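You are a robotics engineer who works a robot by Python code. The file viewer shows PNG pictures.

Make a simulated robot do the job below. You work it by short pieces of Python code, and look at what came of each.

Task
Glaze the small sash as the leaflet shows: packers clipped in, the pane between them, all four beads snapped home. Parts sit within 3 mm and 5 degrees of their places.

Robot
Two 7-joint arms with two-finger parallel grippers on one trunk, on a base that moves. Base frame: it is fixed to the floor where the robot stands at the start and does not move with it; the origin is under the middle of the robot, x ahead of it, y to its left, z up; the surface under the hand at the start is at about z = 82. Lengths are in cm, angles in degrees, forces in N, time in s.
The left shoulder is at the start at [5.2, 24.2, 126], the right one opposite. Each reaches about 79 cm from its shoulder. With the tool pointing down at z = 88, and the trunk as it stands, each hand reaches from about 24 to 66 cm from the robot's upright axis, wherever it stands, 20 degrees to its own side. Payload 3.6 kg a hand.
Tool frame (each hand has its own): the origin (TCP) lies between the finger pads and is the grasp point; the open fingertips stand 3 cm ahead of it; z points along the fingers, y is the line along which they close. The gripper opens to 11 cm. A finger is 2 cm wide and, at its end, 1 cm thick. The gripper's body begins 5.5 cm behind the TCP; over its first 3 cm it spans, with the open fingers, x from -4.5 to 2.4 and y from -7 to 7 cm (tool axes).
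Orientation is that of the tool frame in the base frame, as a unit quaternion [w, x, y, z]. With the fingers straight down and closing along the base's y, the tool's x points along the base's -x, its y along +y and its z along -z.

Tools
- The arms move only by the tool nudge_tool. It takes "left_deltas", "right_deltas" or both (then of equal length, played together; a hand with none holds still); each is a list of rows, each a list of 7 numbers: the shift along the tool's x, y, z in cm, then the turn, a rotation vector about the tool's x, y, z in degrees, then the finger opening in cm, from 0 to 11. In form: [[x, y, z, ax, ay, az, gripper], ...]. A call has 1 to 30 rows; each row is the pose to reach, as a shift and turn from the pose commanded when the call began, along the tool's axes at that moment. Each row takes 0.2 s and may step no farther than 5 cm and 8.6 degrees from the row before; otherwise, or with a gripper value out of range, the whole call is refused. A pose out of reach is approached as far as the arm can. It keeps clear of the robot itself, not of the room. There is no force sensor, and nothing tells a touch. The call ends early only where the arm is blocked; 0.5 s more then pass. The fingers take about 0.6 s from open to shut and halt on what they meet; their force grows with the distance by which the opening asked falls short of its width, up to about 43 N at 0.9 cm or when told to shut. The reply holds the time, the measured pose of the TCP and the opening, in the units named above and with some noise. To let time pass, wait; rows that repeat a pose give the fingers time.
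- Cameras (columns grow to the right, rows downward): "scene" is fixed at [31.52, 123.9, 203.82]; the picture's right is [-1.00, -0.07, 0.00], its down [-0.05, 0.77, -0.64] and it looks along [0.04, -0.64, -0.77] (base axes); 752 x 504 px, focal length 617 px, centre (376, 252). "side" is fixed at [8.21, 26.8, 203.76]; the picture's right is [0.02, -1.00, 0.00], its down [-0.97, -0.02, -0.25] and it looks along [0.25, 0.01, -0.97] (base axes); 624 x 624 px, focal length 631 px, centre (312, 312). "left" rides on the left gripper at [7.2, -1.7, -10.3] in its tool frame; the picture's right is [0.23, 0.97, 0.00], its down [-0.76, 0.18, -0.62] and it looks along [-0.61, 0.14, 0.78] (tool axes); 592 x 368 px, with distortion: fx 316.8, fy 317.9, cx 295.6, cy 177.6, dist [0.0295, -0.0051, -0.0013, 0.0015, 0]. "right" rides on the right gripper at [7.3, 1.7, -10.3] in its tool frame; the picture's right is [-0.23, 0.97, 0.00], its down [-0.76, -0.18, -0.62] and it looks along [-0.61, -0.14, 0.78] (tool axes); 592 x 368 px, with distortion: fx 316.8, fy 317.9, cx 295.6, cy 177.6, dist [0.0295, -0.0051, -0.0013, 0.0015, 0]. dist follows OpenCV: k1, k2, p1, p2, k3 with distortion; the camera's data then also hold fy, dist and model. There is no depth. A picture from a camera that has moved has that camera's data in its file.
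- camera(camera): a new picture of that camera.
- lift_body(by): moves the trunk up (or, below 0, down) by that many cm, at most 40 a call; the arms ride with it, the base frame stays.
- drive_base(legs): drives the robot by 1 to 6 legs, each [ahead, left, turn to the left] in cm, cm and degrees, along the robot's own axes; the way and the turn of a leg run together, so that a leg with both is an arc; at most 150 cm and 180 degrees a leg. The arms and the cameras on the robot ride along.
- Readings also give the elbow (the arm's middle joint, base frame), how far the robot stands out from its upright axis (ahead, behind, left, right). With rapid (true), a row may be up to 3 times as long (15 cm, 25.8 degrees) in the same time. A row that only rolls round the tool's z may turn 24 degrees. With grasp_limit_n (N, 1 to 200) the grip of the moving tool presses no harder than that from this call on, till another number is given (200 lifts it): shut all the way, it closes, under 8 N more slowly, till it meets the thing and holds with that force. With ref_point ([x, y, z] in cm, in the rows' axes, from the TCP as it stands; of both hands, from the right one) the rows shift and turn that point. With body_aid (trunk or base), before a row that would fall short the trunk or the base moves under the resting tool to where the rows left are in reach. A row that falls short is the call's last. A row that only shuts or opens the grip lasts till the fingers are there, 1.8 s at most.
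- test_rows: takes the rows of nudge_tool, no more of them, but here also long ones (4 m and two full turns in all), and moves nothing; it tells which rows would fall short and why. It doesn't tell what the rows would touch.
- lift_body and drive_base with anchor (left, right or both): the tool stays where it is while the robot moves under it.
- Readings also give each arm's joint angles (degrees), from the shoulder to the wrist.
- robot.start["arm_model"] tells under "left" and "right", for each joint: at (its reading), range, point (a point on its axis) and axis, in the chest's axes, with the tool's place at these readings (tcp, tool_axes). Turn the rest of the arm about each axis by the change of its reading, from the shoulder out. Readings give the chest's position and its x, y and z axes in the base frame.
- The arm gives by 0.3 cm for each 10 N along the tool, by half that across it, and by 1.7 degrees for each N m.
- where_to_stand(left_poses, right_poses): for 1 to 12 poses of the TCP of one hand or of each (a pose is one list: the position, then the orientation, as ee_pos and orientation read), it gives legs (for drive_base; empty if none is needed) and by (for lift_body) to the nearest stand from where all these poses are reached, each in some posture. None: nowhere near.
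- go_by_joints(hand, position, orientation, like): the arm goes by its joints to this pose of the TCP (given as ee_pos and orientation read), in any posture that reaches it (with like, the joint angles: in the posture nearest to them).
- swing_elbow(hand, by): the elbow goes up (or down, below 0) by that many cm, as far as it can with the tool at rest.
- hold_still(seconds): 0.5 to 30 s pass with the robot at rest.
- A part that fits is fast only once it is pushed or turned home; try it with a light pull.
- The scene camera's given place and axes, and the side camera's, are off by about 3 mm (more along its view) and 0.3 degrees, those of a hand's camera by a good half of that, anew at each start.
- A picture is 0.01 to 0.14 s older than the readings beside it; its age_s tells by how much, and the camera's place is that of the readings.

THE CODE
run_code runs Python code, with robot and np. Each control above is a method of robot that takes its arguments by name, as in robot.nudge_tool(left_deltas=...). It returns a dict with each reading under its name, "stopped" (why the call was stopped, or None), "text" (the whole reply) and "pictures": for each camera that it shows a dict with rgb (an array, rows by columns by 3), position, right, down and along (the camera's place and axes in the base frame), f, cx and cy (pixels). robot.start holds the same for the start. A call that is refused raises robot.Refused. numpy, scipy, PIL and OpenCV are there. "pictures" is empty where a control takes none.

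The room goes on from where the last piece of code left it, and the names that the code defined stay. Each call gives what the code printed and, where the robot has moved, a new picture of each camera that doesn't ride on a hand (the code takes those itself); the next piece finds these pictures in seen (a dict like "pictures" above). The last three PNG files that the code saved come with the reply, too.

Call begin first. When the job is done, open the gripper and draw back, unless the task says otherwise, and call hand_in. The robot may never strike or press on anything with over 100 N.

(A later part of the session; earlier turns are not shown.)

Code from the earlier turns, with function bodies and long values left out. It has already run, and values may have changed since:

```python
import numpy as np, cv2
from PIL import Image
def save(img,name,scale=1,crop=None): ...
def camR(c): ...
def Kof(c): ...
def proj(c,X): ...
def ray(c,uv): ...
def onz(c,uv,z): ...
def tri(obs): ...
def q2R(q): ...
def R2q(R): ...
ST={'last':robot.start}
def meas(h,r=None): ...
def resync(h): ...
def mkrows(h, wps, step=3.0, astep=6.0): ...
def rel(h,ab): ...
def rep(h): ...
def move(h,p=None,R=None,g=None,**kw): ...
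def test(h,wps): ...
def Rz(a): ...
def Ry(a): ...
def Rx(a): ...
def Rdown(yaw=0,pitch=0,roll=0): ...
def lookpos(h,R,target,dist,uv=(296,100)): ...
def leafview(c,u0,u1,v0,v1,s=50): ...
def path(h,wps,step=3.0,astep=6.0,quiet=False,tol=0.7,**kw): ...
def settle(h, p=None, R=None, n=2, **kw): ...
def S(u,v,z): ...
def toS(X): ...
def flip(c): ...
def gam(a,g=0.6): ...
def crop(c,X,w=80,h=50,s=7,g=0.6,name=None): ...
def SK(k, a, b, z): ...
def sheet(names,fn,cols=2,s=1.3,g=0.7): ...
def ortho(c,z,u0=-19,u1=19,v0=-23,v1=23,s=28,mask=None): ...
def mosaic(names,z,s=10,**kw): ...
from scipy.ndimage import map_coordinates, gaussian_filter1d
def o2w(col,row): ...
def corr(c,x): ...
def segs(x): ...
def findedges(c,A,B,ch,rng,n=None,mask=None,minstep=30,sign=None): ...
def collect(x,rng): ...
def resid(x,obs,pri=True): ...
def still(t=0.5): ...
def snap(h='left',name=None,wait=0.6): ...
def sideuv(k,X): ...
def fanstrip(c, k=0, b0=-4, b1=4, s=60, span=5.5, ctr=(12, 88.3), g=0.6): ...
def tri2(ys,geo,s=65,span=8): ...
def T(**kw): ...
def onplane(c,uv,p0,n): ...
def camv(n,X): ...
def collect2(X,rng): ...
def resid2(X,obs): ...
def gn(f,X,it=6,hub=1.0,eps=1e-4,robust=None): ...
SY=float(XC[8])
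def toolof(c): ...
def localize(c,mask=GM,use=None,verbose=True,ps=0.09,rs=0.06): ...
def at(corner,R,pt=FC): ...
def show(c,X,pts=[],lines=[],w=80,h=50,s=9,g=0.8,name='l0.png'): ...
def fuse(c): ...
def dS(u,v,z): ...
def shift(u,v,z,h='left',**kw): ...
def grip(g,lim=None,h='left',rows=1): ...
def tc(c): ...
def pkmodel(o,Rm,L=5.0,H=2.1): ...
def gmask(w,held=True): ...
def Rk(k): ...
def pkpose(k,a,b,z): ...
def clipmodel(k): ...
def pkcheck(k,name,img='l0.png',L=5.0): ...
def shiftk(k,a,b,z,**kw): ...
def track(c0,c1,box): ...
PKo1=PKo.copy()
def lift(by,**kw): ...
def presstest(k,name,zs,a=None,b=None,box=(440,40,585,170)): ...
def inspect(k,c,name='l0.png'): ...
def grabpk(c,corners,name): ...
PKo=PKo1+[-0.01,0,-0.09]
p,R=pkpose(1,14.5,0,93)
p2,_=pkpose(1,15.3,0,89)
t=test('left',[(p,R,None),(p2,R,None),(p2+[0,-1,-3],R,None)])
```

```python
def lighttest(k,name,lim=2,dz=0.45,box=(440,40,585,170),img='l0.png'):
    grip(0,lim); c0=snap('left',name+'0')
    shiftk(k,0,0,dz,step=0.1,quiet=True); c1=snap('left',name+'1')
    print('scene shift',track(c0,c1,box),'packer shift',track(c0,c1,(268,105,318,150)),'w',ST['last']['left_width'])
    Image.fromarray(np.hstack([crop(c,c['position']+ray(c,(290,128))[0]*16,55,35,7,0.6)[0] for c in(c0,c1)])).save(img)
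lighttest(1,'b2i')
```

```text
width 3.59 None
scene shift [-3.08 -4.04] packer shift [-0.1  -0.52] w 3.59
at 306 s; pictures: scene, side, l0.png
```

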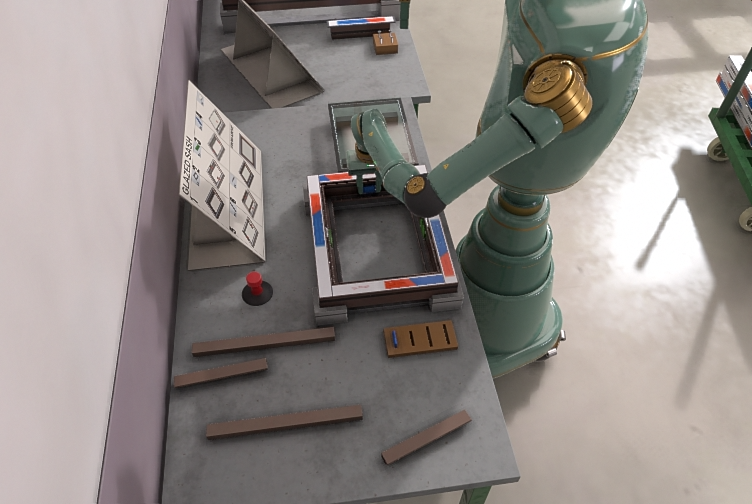

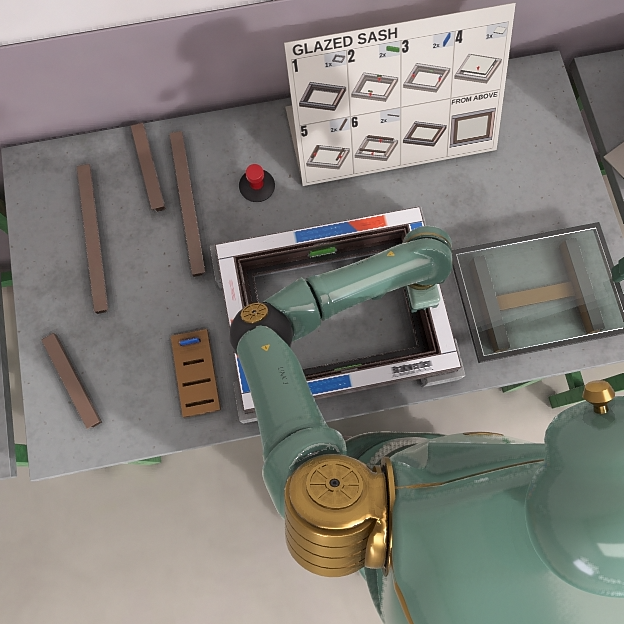

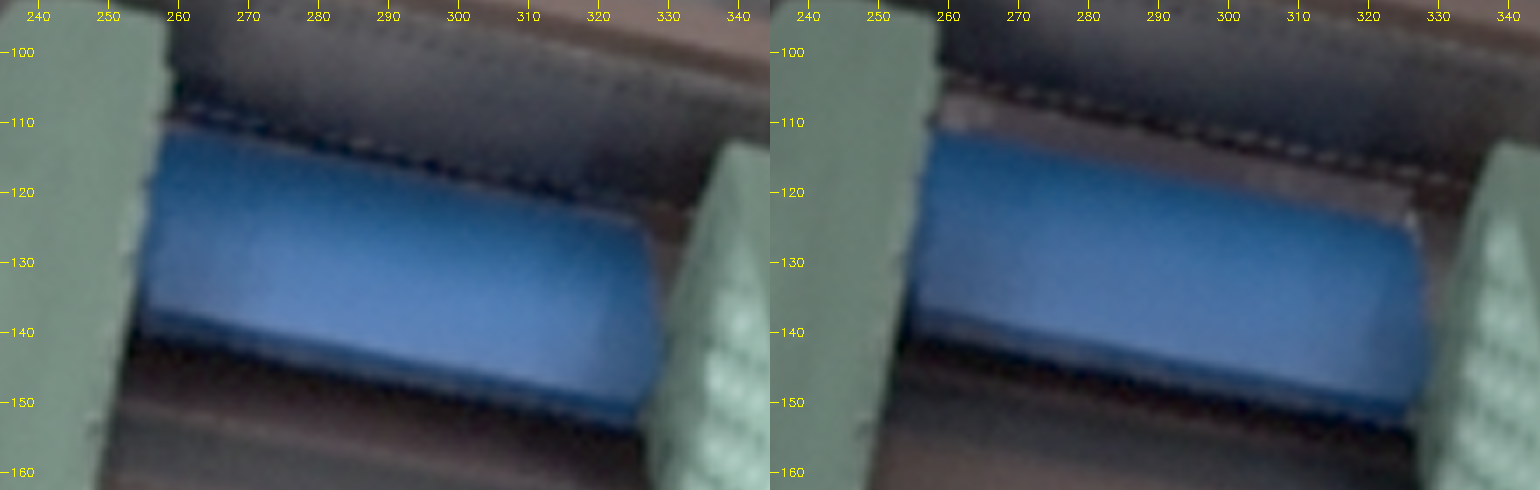

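```python
p,R=pkpose(1,15.97,-0.07,86.73); move('left',p,R,step=0.12,quiet=True)
grip(4.3); c0=snap('left','b2j0')
shiftk(1,-0.16,0,0,step=0.1,quiet=True); c1=snap('left','b2j1')
grip(0,10); grip(0,200); c2=snap('left','b2j2')
print(track(c0,c1,(440,40,585,170)))
Image.fromarray(np.hstack([crop(c,c['position']+ray(c,(290,128))[0]*16,45,35,6,0.6)[0] for c in(c0,c1,c2)])).save('l1.png')
PKo=PKo+[-0.15,0,0]
presstest(1,'b2k',[86.9,86.75,86.2,85.75,86.72],a=16.1,b=-0.07)
lighttest(1,'b2l',lim=1.5,img='l2.png')
```

```text
width 4.28 None
width 3.52 None
width 3.44 None
[0.1  2.31]
cmd 86.9 read [16.05 -0.01 86.81] cam [16.08  0.03 86.86] shift px [0. 0.] w 3.44
cmd 86.75 read [16.06  0.01 86.77] cam [16.07  0.05 86.83] shift px [0.11 0.47] w 3.44
cmd 86.2 read [16.    0.09 86.75] cam [15.97  0.02 86.59] shift px [1.23 1.52] w 3.44
cmd 85.75 read [16.01  0.09 86.74] cam [15.98  0.01 86.58] shift px [1.57 1.13] w 3.44
cmd 86.72 read [16.03  0.07 86.75] cam [16.05  0.01 86.71] shift px [1.86 1.85] w 3.44
width 3.57 None
scene shift [-5.11 -6.17] packer shift [-0.53 -1.44] w 3.59
at 323 s; pictures: scene, side, l1.png, l0.png, l2.png
```

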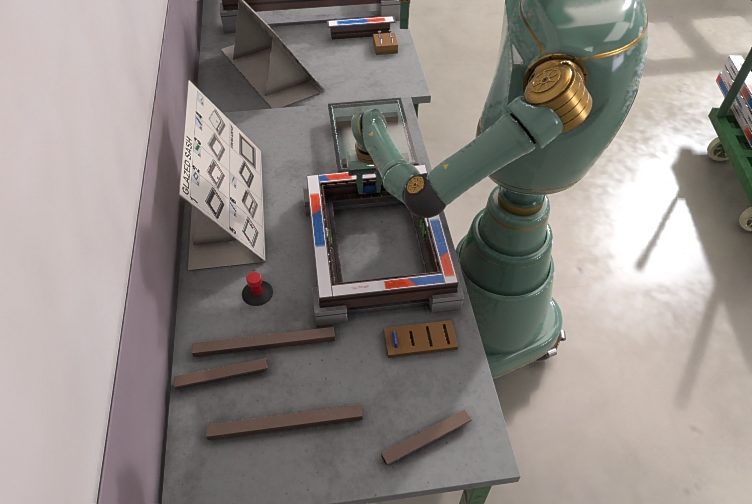

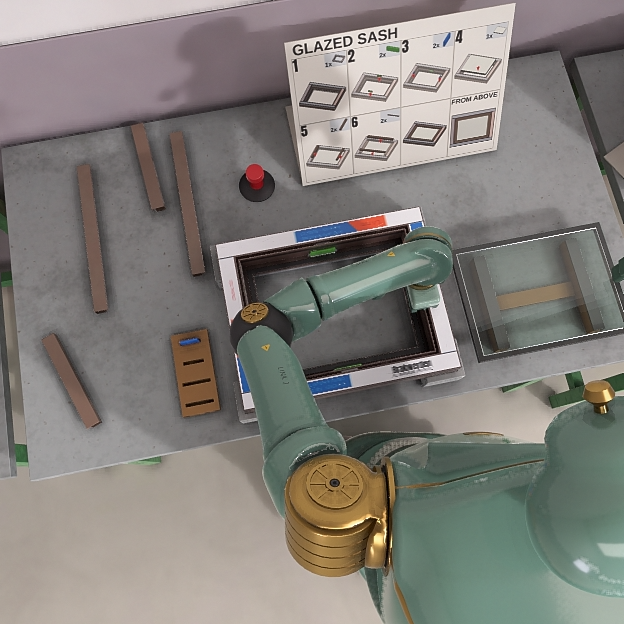

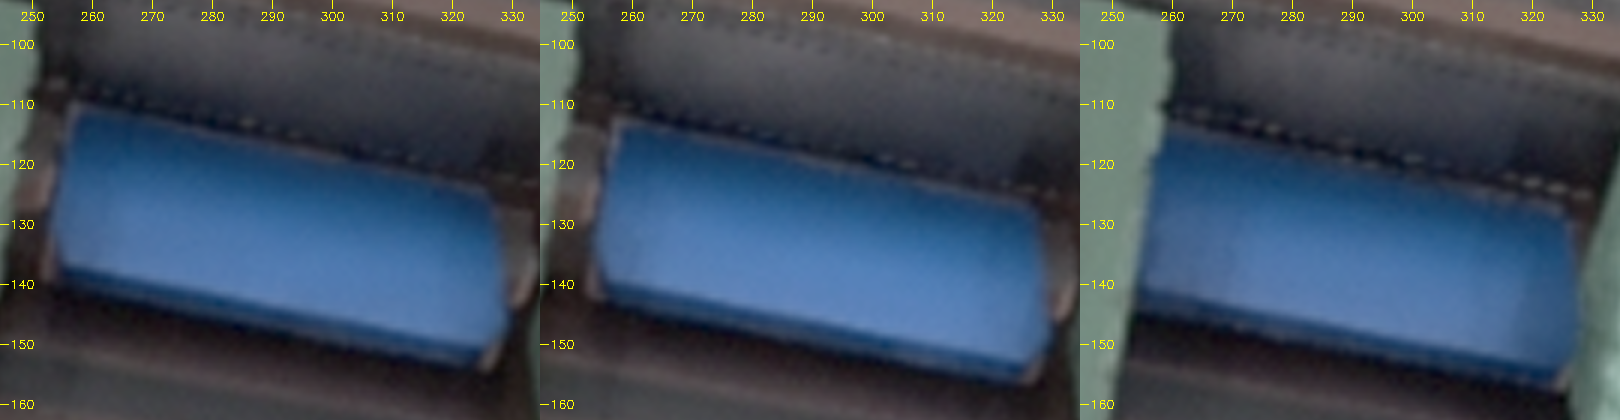

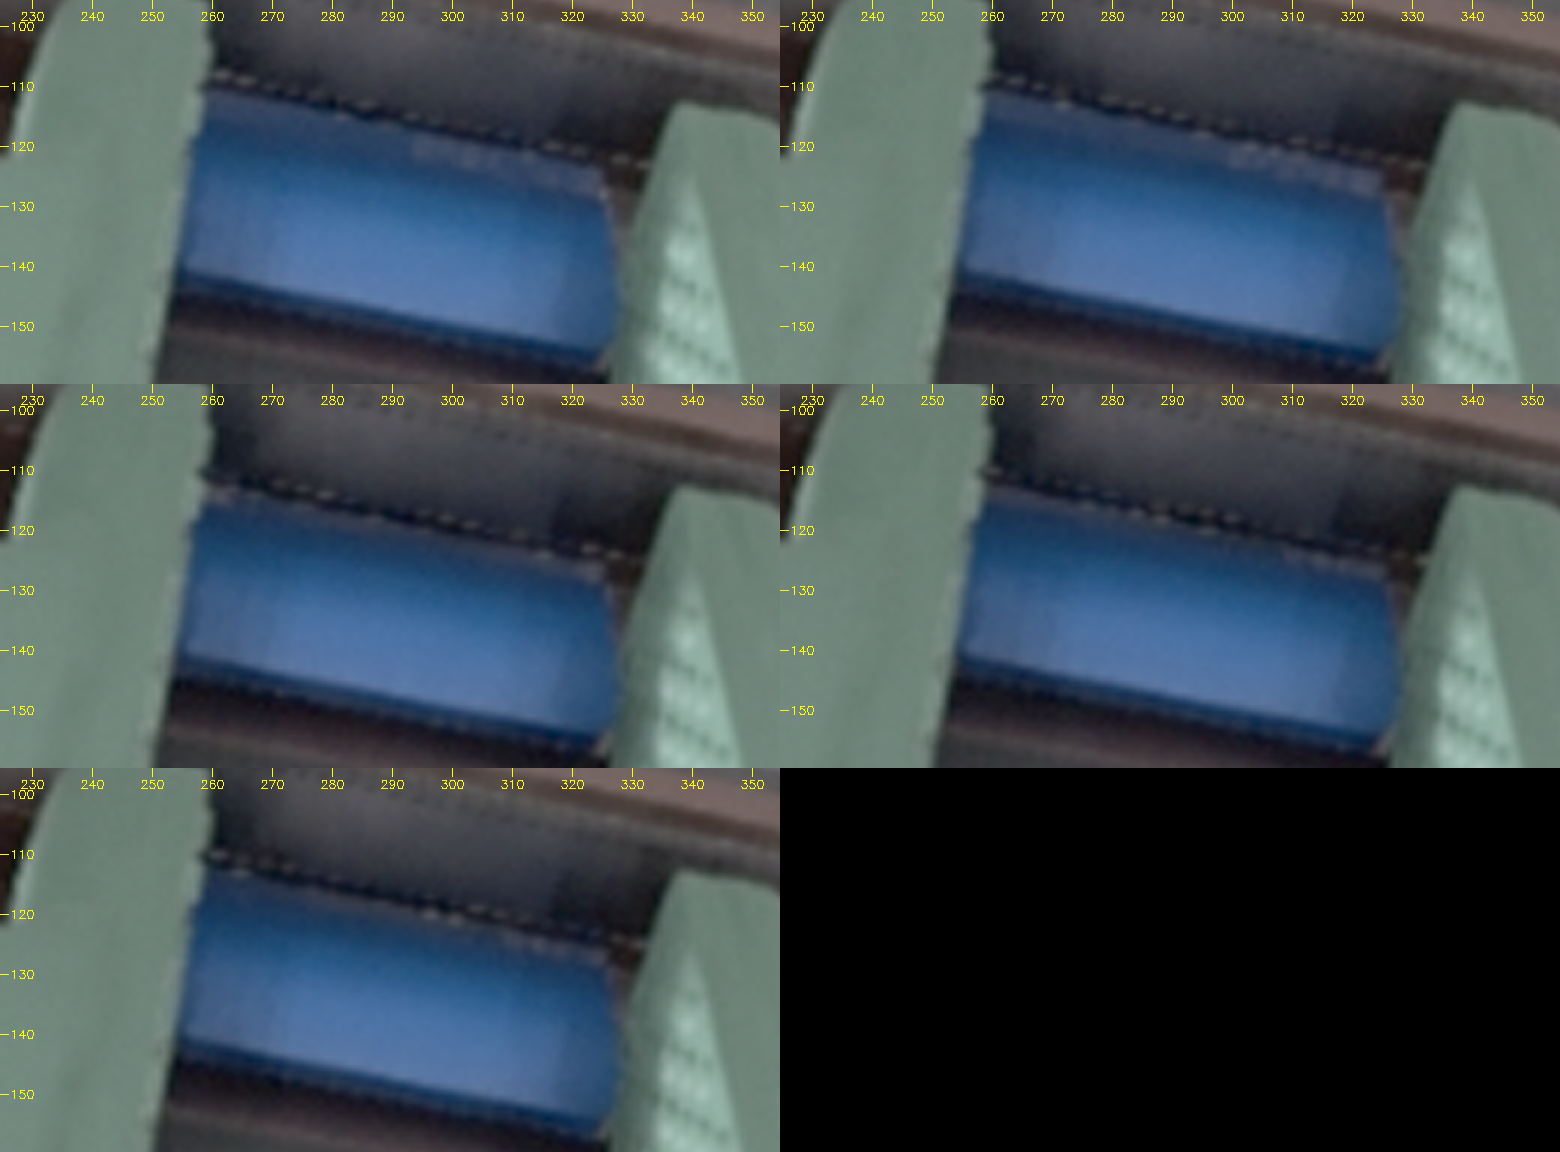

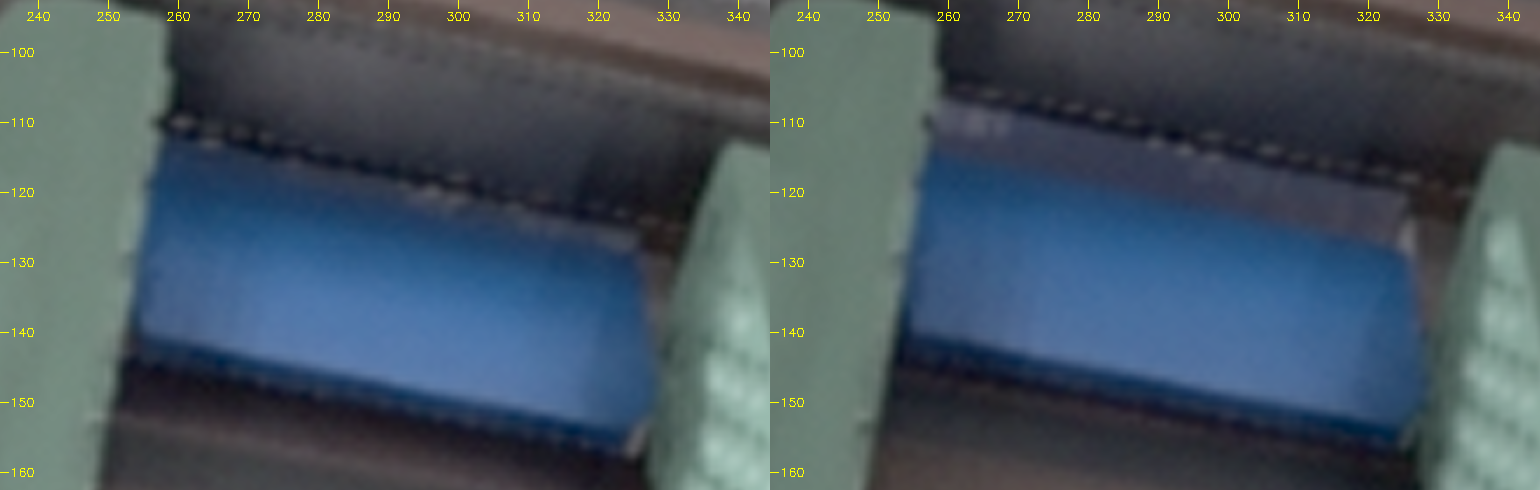

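```python
grip(0,35)
presstest(1,'b2m',[86.8,86.1,86.72],a=16.06,b=-0.07)
grip(5.2)
shiftk(1,-0.5,0,1.5,step=0.5,quiet=True); shiftk(1,-1,0,4,step=1.5,quiet=True)
move('left',SK(1,15.5,1.5,96.5),Rdown(SY-90,-10),g=11,step=2,astep=4)
c=localize(snap('left','b2n')); inspect(1,c,'l1.png')
move('left',S(0,0,101),Rdown(SY-45,0),step=2,quiet=True)
PKo=PKo1+[-0.1,0,0]
p,R=pkpose(0,11.5,0,92); move('left',p,R,g=6.6,step=2)
p,R=pkpose(0,11.85,0,88.5); move('left',p,R,step=1)
c,m,o=pkcheck(0,'g1k',img='l2.png')
```

```text
width 3.51 None
cmd 86.8 read [16.09 -0.11 86.86] cam [16.03  0.18 86.76] shift px [0. 0.] w 3.51
cmd 86.1 read [16.11 -0.1  86.66] cam [16.18  0.03 86.74] shift px [2.32 1.55] w 3.51
cmd 86.72 read [16.03  0.03 86.86] cam [16.04  0.02 86.71] shift px [0.38 1.4 ] w 3.51
width 5.2 None
left pos [43.54  7.66 96.62] err [ 0.05 -0.19  0.12] rot err [ 0.02  0.16 -0.23] w 10.98 j [67.5, 16.9, -85.2, 86.6, 104.0, -117.7, 31.4] stop None
loc [(0, 13), (3, 31), (4, 11), (7, 28), (9, 7), (11, 8)] dx [-0.04 -0.07  0.02  0.    0.01  0.02] res 0.12
left pos [48.84 25.09 96.35] err [0.11 0.18 0.17] rot err [-0.04  0.27 -0.3 ] w 6.59 j [64.2, 42.6, -77.6, 88.9, 96.0, -96.6, 87.2] stop None
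left pos [49.11 24.98 92.8 ] err [ 0.04 -0.    0.12] rot err [ 0.07  0.28 -0.29] w 6.59 j [60.8, 40.1, -77.7, 83.7, 91.6, -91.9, 83.2] stop None
loc [(0, 21), (4, 3), (8, 2)] dx [ 0.02 -0.04  0.01 -0.01 -0.   -0.  ] res 0.16
packer at [11.8  -0.   88.72] cmd [11.85 -0.   88.5 ] read [11.89 -0.03 88.61] rot [-0.01  0.2  -0.21] w 6.59
at 340 s; pictures: scene, side, l0.png, l1.png, l2.png
```

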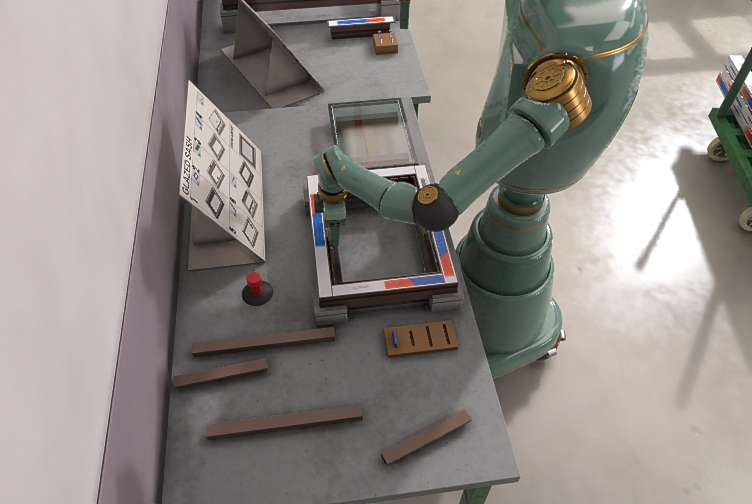

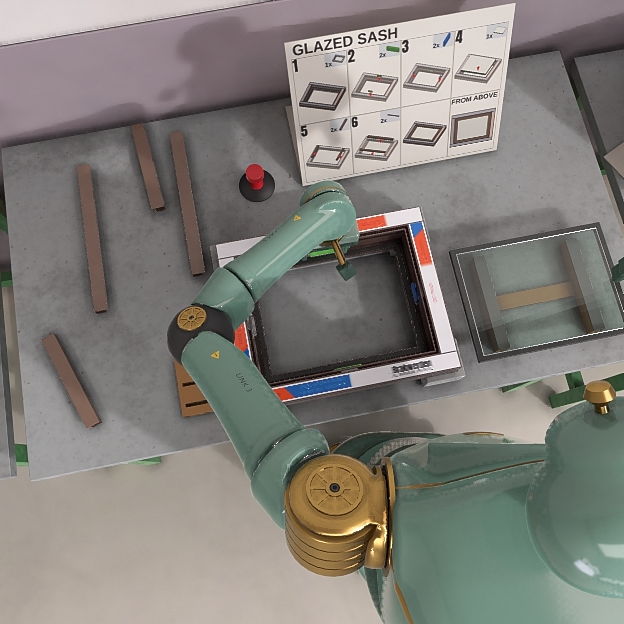

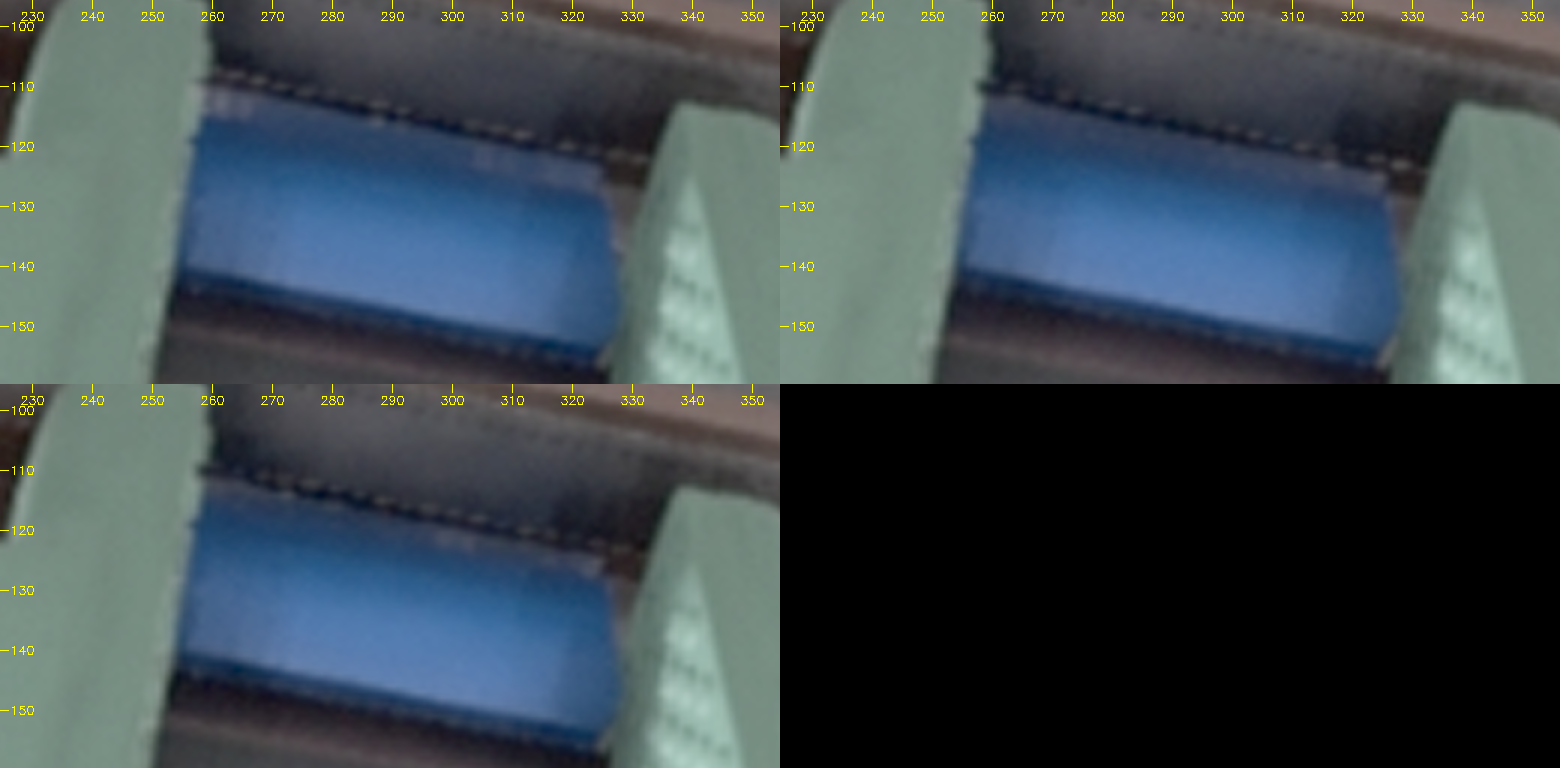

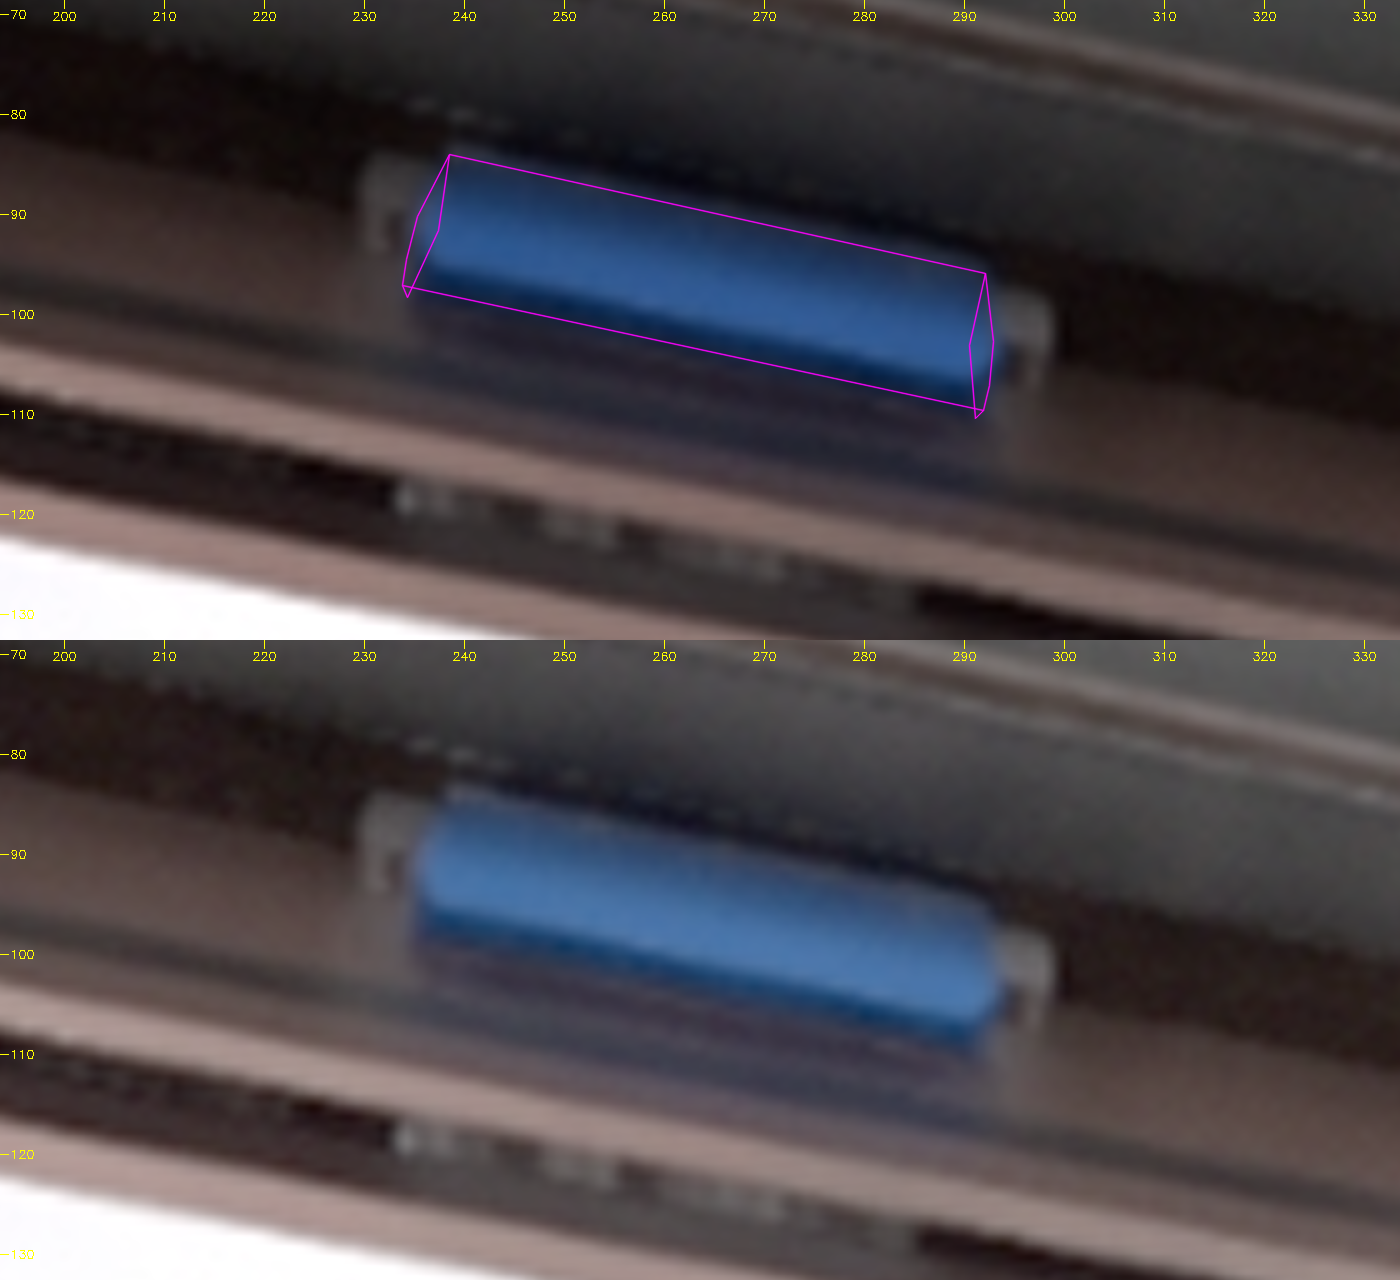

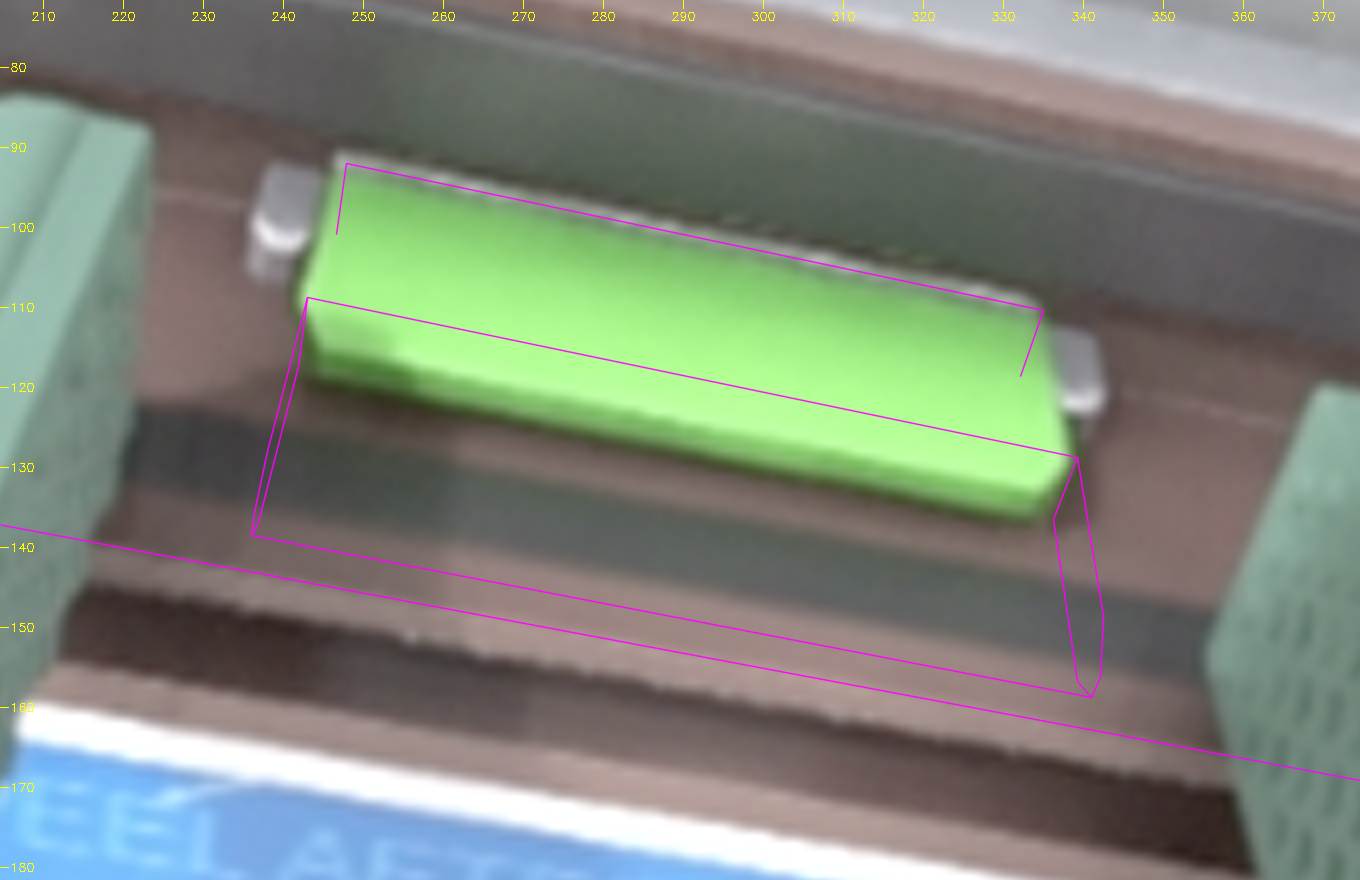

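```python
p,R=pkpose(0,11.95,0.02,86.65); move('left',p,R,step=0.4)
c,m,o=pkcheck(0,'g1l',img='l1.png')
lighttest(0,'g1m',lim=1.5,box=(440,60,585,190))
```

```text
left pos [49.19 25.04 90.89] err [0.03 0.02 0.06] rot err [-0.18  0.37 -0.07] w 6.59 j [59.1, 38.6, -77.7, 80.6, 89.4, -89.3, 80.9] stop None
loc [(0, 17)] dx [-0.01  0.07 -0.01  0.01  0.   -0.02] res 0.07
packer at [12.01 -0.04 86.65] cmd [11.95  0.02 86.65] read [11.95  0.03 86.72] rot [-0.01  0.35 -0.14] w 6.59
width 4.97 None
scene shift [-2.67 -2.49] packer shift [ 1.33 -0.33] w 4.96
at 347 s; pictures: scene, side, l1.png, l0.png
```

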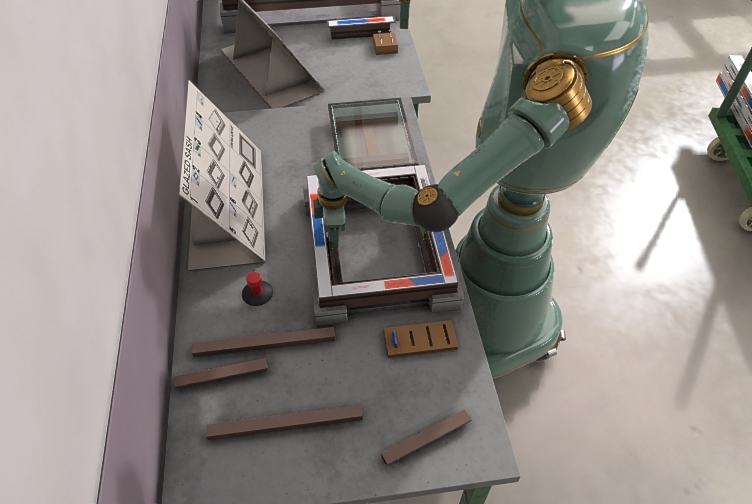

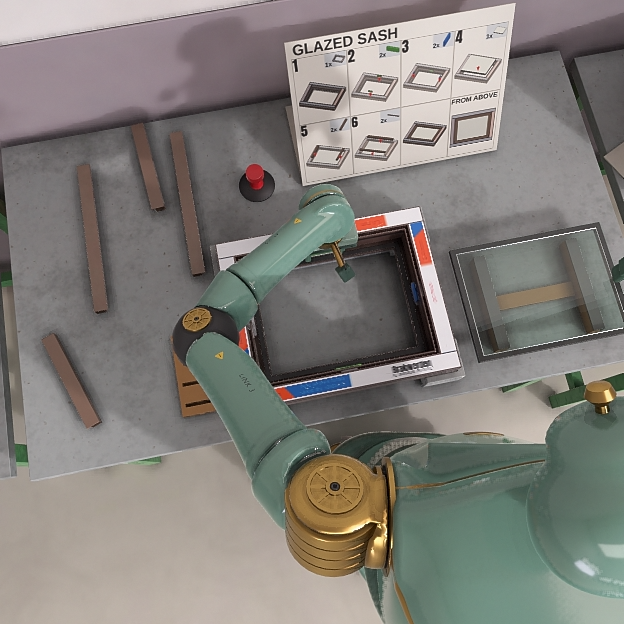

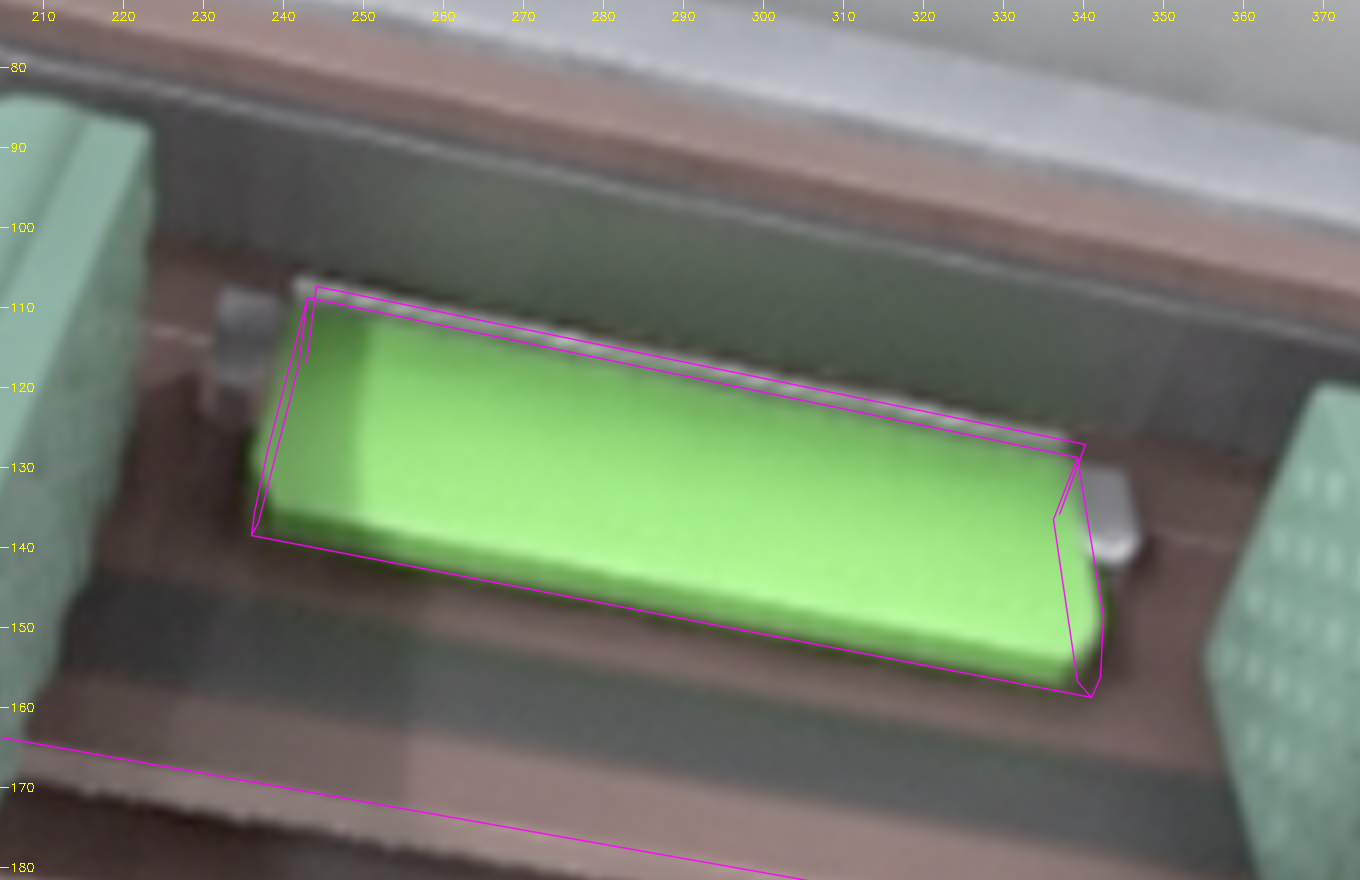

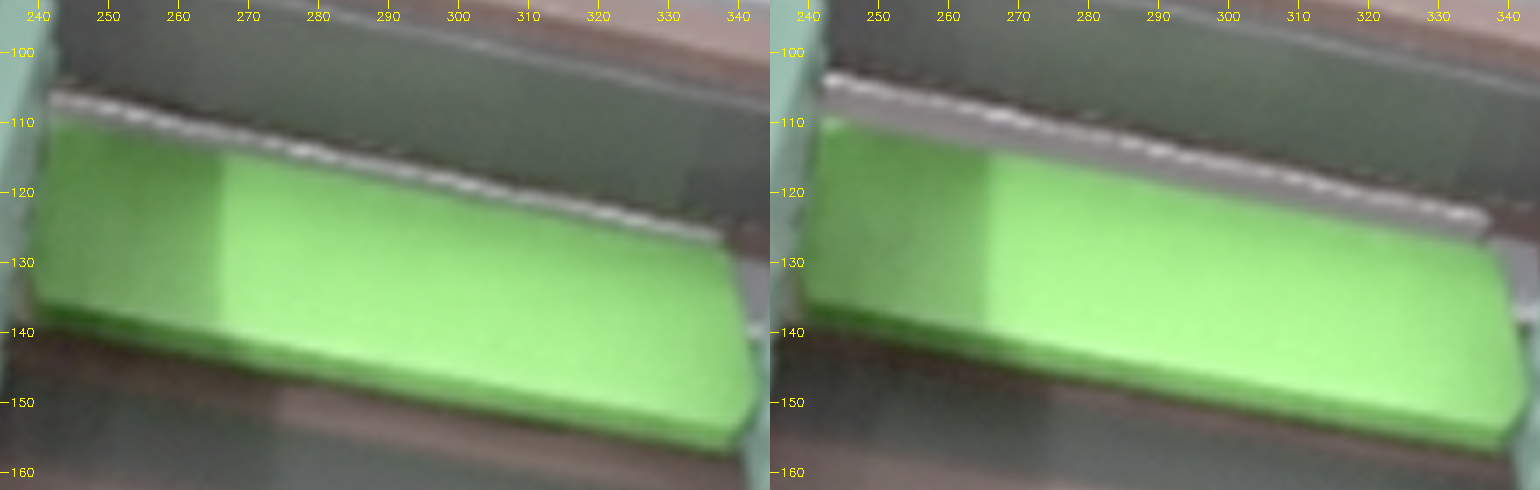

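```python
grip(0,200)
def edgey(c,xs=(275,305),y0=100,y1=160):
    # rows (at column 290) of the packer's lower and upper outline, from its colour
    a=c['rgb'].astype(float); sat=(a.max(-1)-a.min(-1))/(a.max(-1)+8)*((a[...,1]>a[...,0]*1.15)|(a[...,2]>a[...,0]*1.3))
    ys=np.arange(y0,y1,0.1); pr=np.mean([map_coordinates(sat,[ys+(x-290)*0.2,np.full_like(ys,x)],order=1) for x in range(*xs)],0)
    i=np.where(pr>0.5*np.percentile(pr,80))[0]; return np.round([ys[i[0]],ys[i[-1]]],1)
def series(k,name,zs,a,b,box=(440,60,585,190),c0=None,img='l0.png'):
    ims=[]
    for i,z in enumerate(zs):
        p,R=pkpose(k,a,b,z); move('left',p,R,step=0.12,quiet=True,tol=2.2)
        c=snap('left',name+str(i)); c0=c0 or c
        print('cmd',z,'read',sideuv(k,meas('left')[0]+R@PKo),'scene px',track(c0,c,box),'packer rows',edgey(c),'w',ST['last']['left_width'],'trunk',ST['last']['trunk travel left (down, up)'][0])
        ims.append(crop(c,c['position']+ray(c,(290,125))[0]*16,30,32,5,0.6)[0])
    while len(ims)%5: ims.append(np.zeros_like(ims[0]))
    if img: Image.fromarray(np.vstack([np.hstack(ims[i:i+5]) for i in range(0,len(ims),5)])).save(img)
    return c0
c0=series(0,'g1n',[87.0,86.85,86.7,86.55,86.4,86.1,85.8,85.45,86.1,86.6],11.95,0.02)
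grip(0,1)
c0=series(0,'g1o',[86.6,86.8,86.9,87.0,87.1],11.95,0.02,c0=c0,img='l1.png')
```

```text
width 4.9 None
cmd 87.0 read [12.08  0.01 87.09] scene px [0. 0.] packer rows [118.3 149.2] w 4.9 trunk -43.3
cmd 86.85 read [11.97  0.06 86.91] scene px [1.95 1.67] packer rows [118.3 149.3] w 4.9 trunk -43.3
cmd 86.7 read [11.96 -0.02 86.68] scene px [2.21 3.04] packer rows [118.4 149.3] w 4.9 trunk -43.3
cmd 86.55 read [12.04  0.07 86.63] scene px [3.15 3.08] packer rows [118.3 149.2] w 4.9 trunk -43.3
cmd 86.4 read [12.03  0.07 86.62] scene px [3.89 3.21] packer rows [118.3 149.2] w 4.9 trunk -43.3
cmd 86.1 read [12.03  0.07 86.61] scene px [4.54 3.38] packer rows [118.3 149.4] w 4.9 trunk -43.3
cmd 85.8 read [12.04  0.05 86.6 ] scene px [4.66 4.36] packer rows [118.4 149.7] w 4.9 trunk -43.3
cmd 85.45 read [12.03  0.02 86.73] scene px [5.45 4.5 ] packer rows [118.6 150.1] w 4.9 trunk -43.3
cmd 86.1 read [12.05  0.02 86.73] scene px [4.95 4.72] packer rows [118.6 150. ] w 4.89 trunk -43.3
cmd 86.6 read [12.06  0.01 86.73] scene px [4.72 4.86] packer rows [118.8 150. ] w 4.9 trunk -43.3
width 4.99 None
cmd 86.6 read [12.07  0.03 86.74] scene px [5.17 5.48] packer rows [119.  150.1] w 4.99 trunk -43.3
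cmd 86.8 read [11.96  0.08 86.66] scene px [5.29 5.34] packer rows [118.7 150. ] w 4.99 trunk -43.3
cmd 86.9 read [11.88  0.03 86.79] scene px [2.85 4.3 ] packer rows [117.8 148.6] w 5.0 trunk -43.3
cmd 87.0 read [12.03  0.02 86.95] scene px [1.6  2.63] packer rows [116.1 146.7] w 5.01 trunk -43.3
cmd 87.1 read [12.02 -0.07 87.  ] scene px [0.92 2.23] packer rows [115.7 146.1] w 4.97 trunk -43.3
at 369 s; pictures: scene, side, l0.png, l1.png
```

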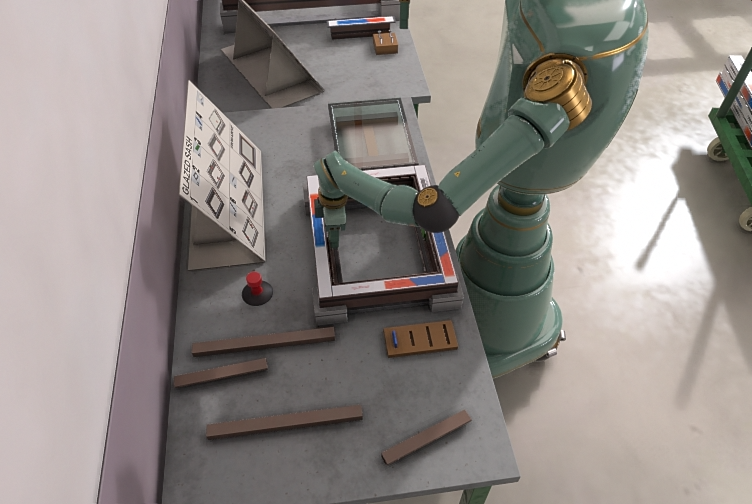

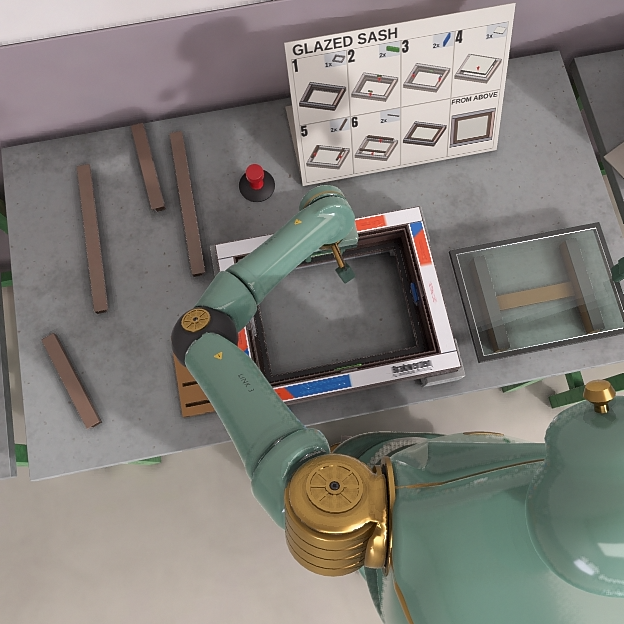

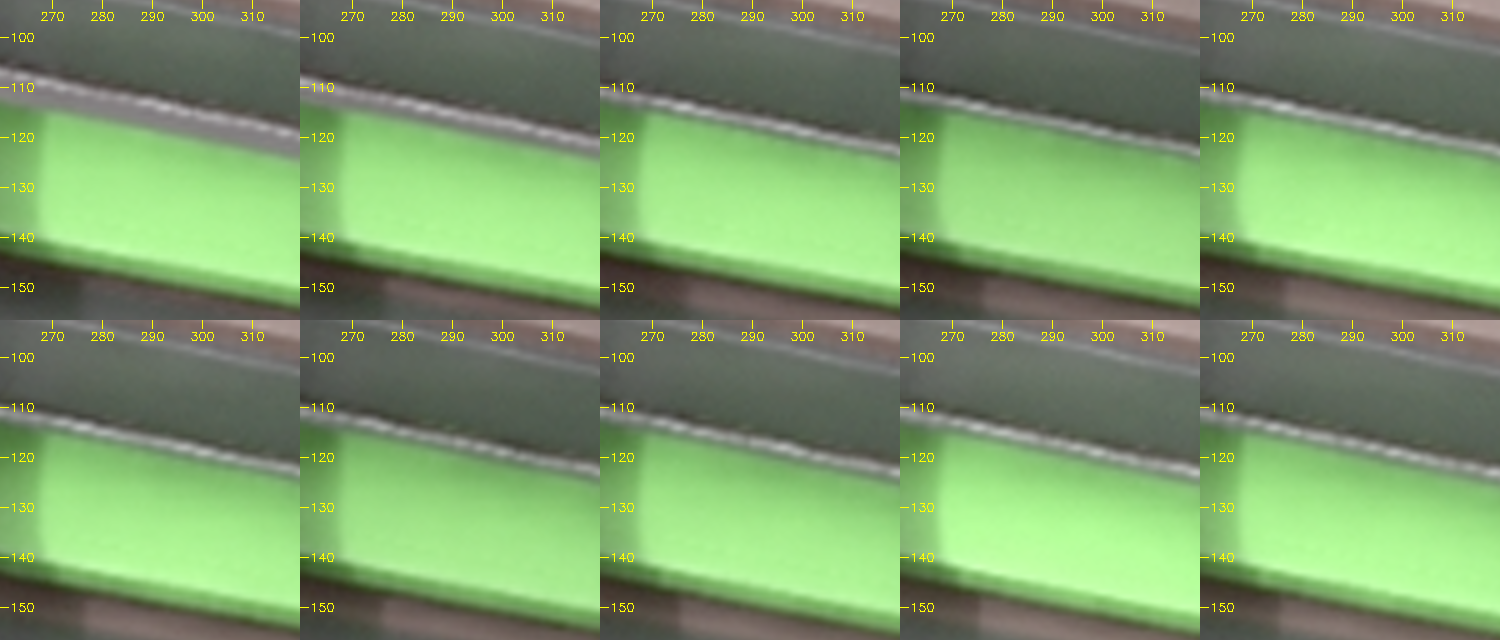

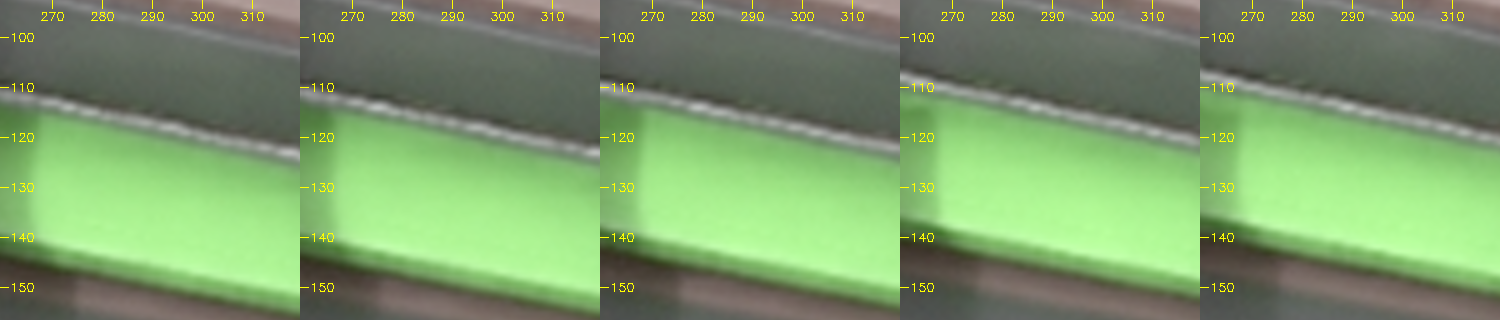

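```python
def pulltest(k,name,lim,a,b,zlo,box=(440,60,585,190),w=6.0):
    grip(w)
    p,R=pkpose(k,a,b,zlo); move('left',p,R,step=0.15,quiet=True)
    grip(0,lim); c0=snap('left',name+'a'); w0=ST['last']['left_width']
    p,R=pkpose(k,a,b,zlo+0.5); move('left',p,R,step=0.06,quiet=True)
    c1=snap('left',name+'b'); sc=track(c0,c1,box); dp=edgey(c1)-edgey(c0)
    print('lim',lim,'w',w0,ST['last']['left_width'],'scene',sc,'packer in hand',dp,'STAYED' if dp[0]<-1.5 else 'ROSE')
    return dp[0]<-1.5
for lim in(1.5,2,3):
    if not pulltest(0,'g1p%d'%(lim*10),lim,11.95,0.02,86.6,w=5.6): break
```

```text
width 5.5 None
width 4.99 None
lim 1.5 w 4.99 4.97 scene [-2.85 -3.19] packer in hand [-3.3 -4.2] STAYED
width 5.58 None
width 4.94 None
lim 2 w 4.96 4.97 scene [-7.04 -2.64] packer in hand [0.1 0.3] ROSE
at 381 s; pictures: scene, side
```

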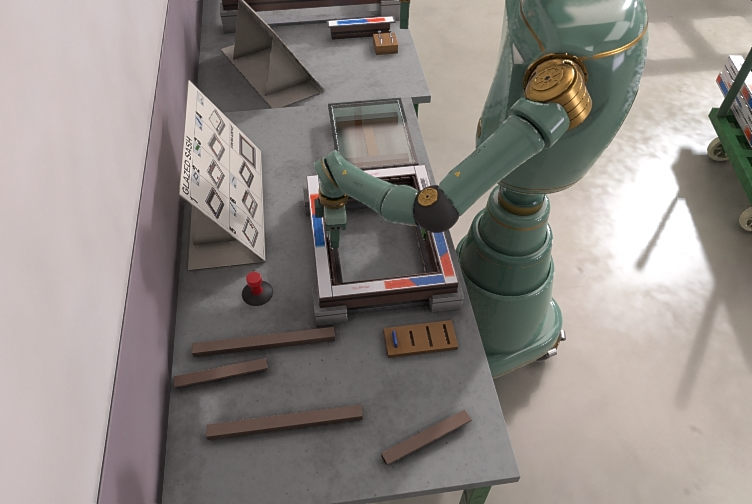

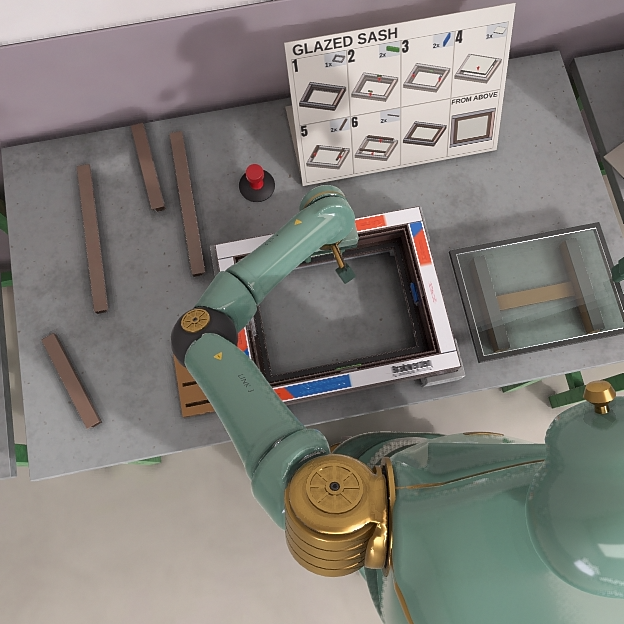

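```python
grip(0,1)
c0=series(0,'g1q',[87.1,87.35,87.1,86.9],11.92,0.02)
# drop the last mm by opening, without any press
r=pulltest(0,'g1r',1,11.93,0.02,86.6,w=5.6)
```

```text
width 4.97 None
cmd 87.1 read [12.03 -0.05 87.16] scene px [0. 0.] packer rows [118.2 149.5] w 4.97 trunk -43.3
cmd 87.35 read [12.07 -0.05 87.38] scene px [-0.98 -4.08] packer rows [118.1 150. ] w 4.97 trunk -43.3
cmd 87.1 read [12.06  0.15 87.16] scene px [-0.86 -0.73] packer rows [118.3 149.5] w 4.97 trunk -43.3
cmd 86.9 read [12.09  0.09 86.88] scene px [3.15 0.93] packer rows [118.3 149.2] w 4.97 trunk -43.3
width 5.44 None
width 4.98 None
lim 1 w 4.98 4.98 scene [-3.99 -4.74] packer in hand [0.1 0.7] ROSE
at 394 s; pictures: scene, side, l0.png
```

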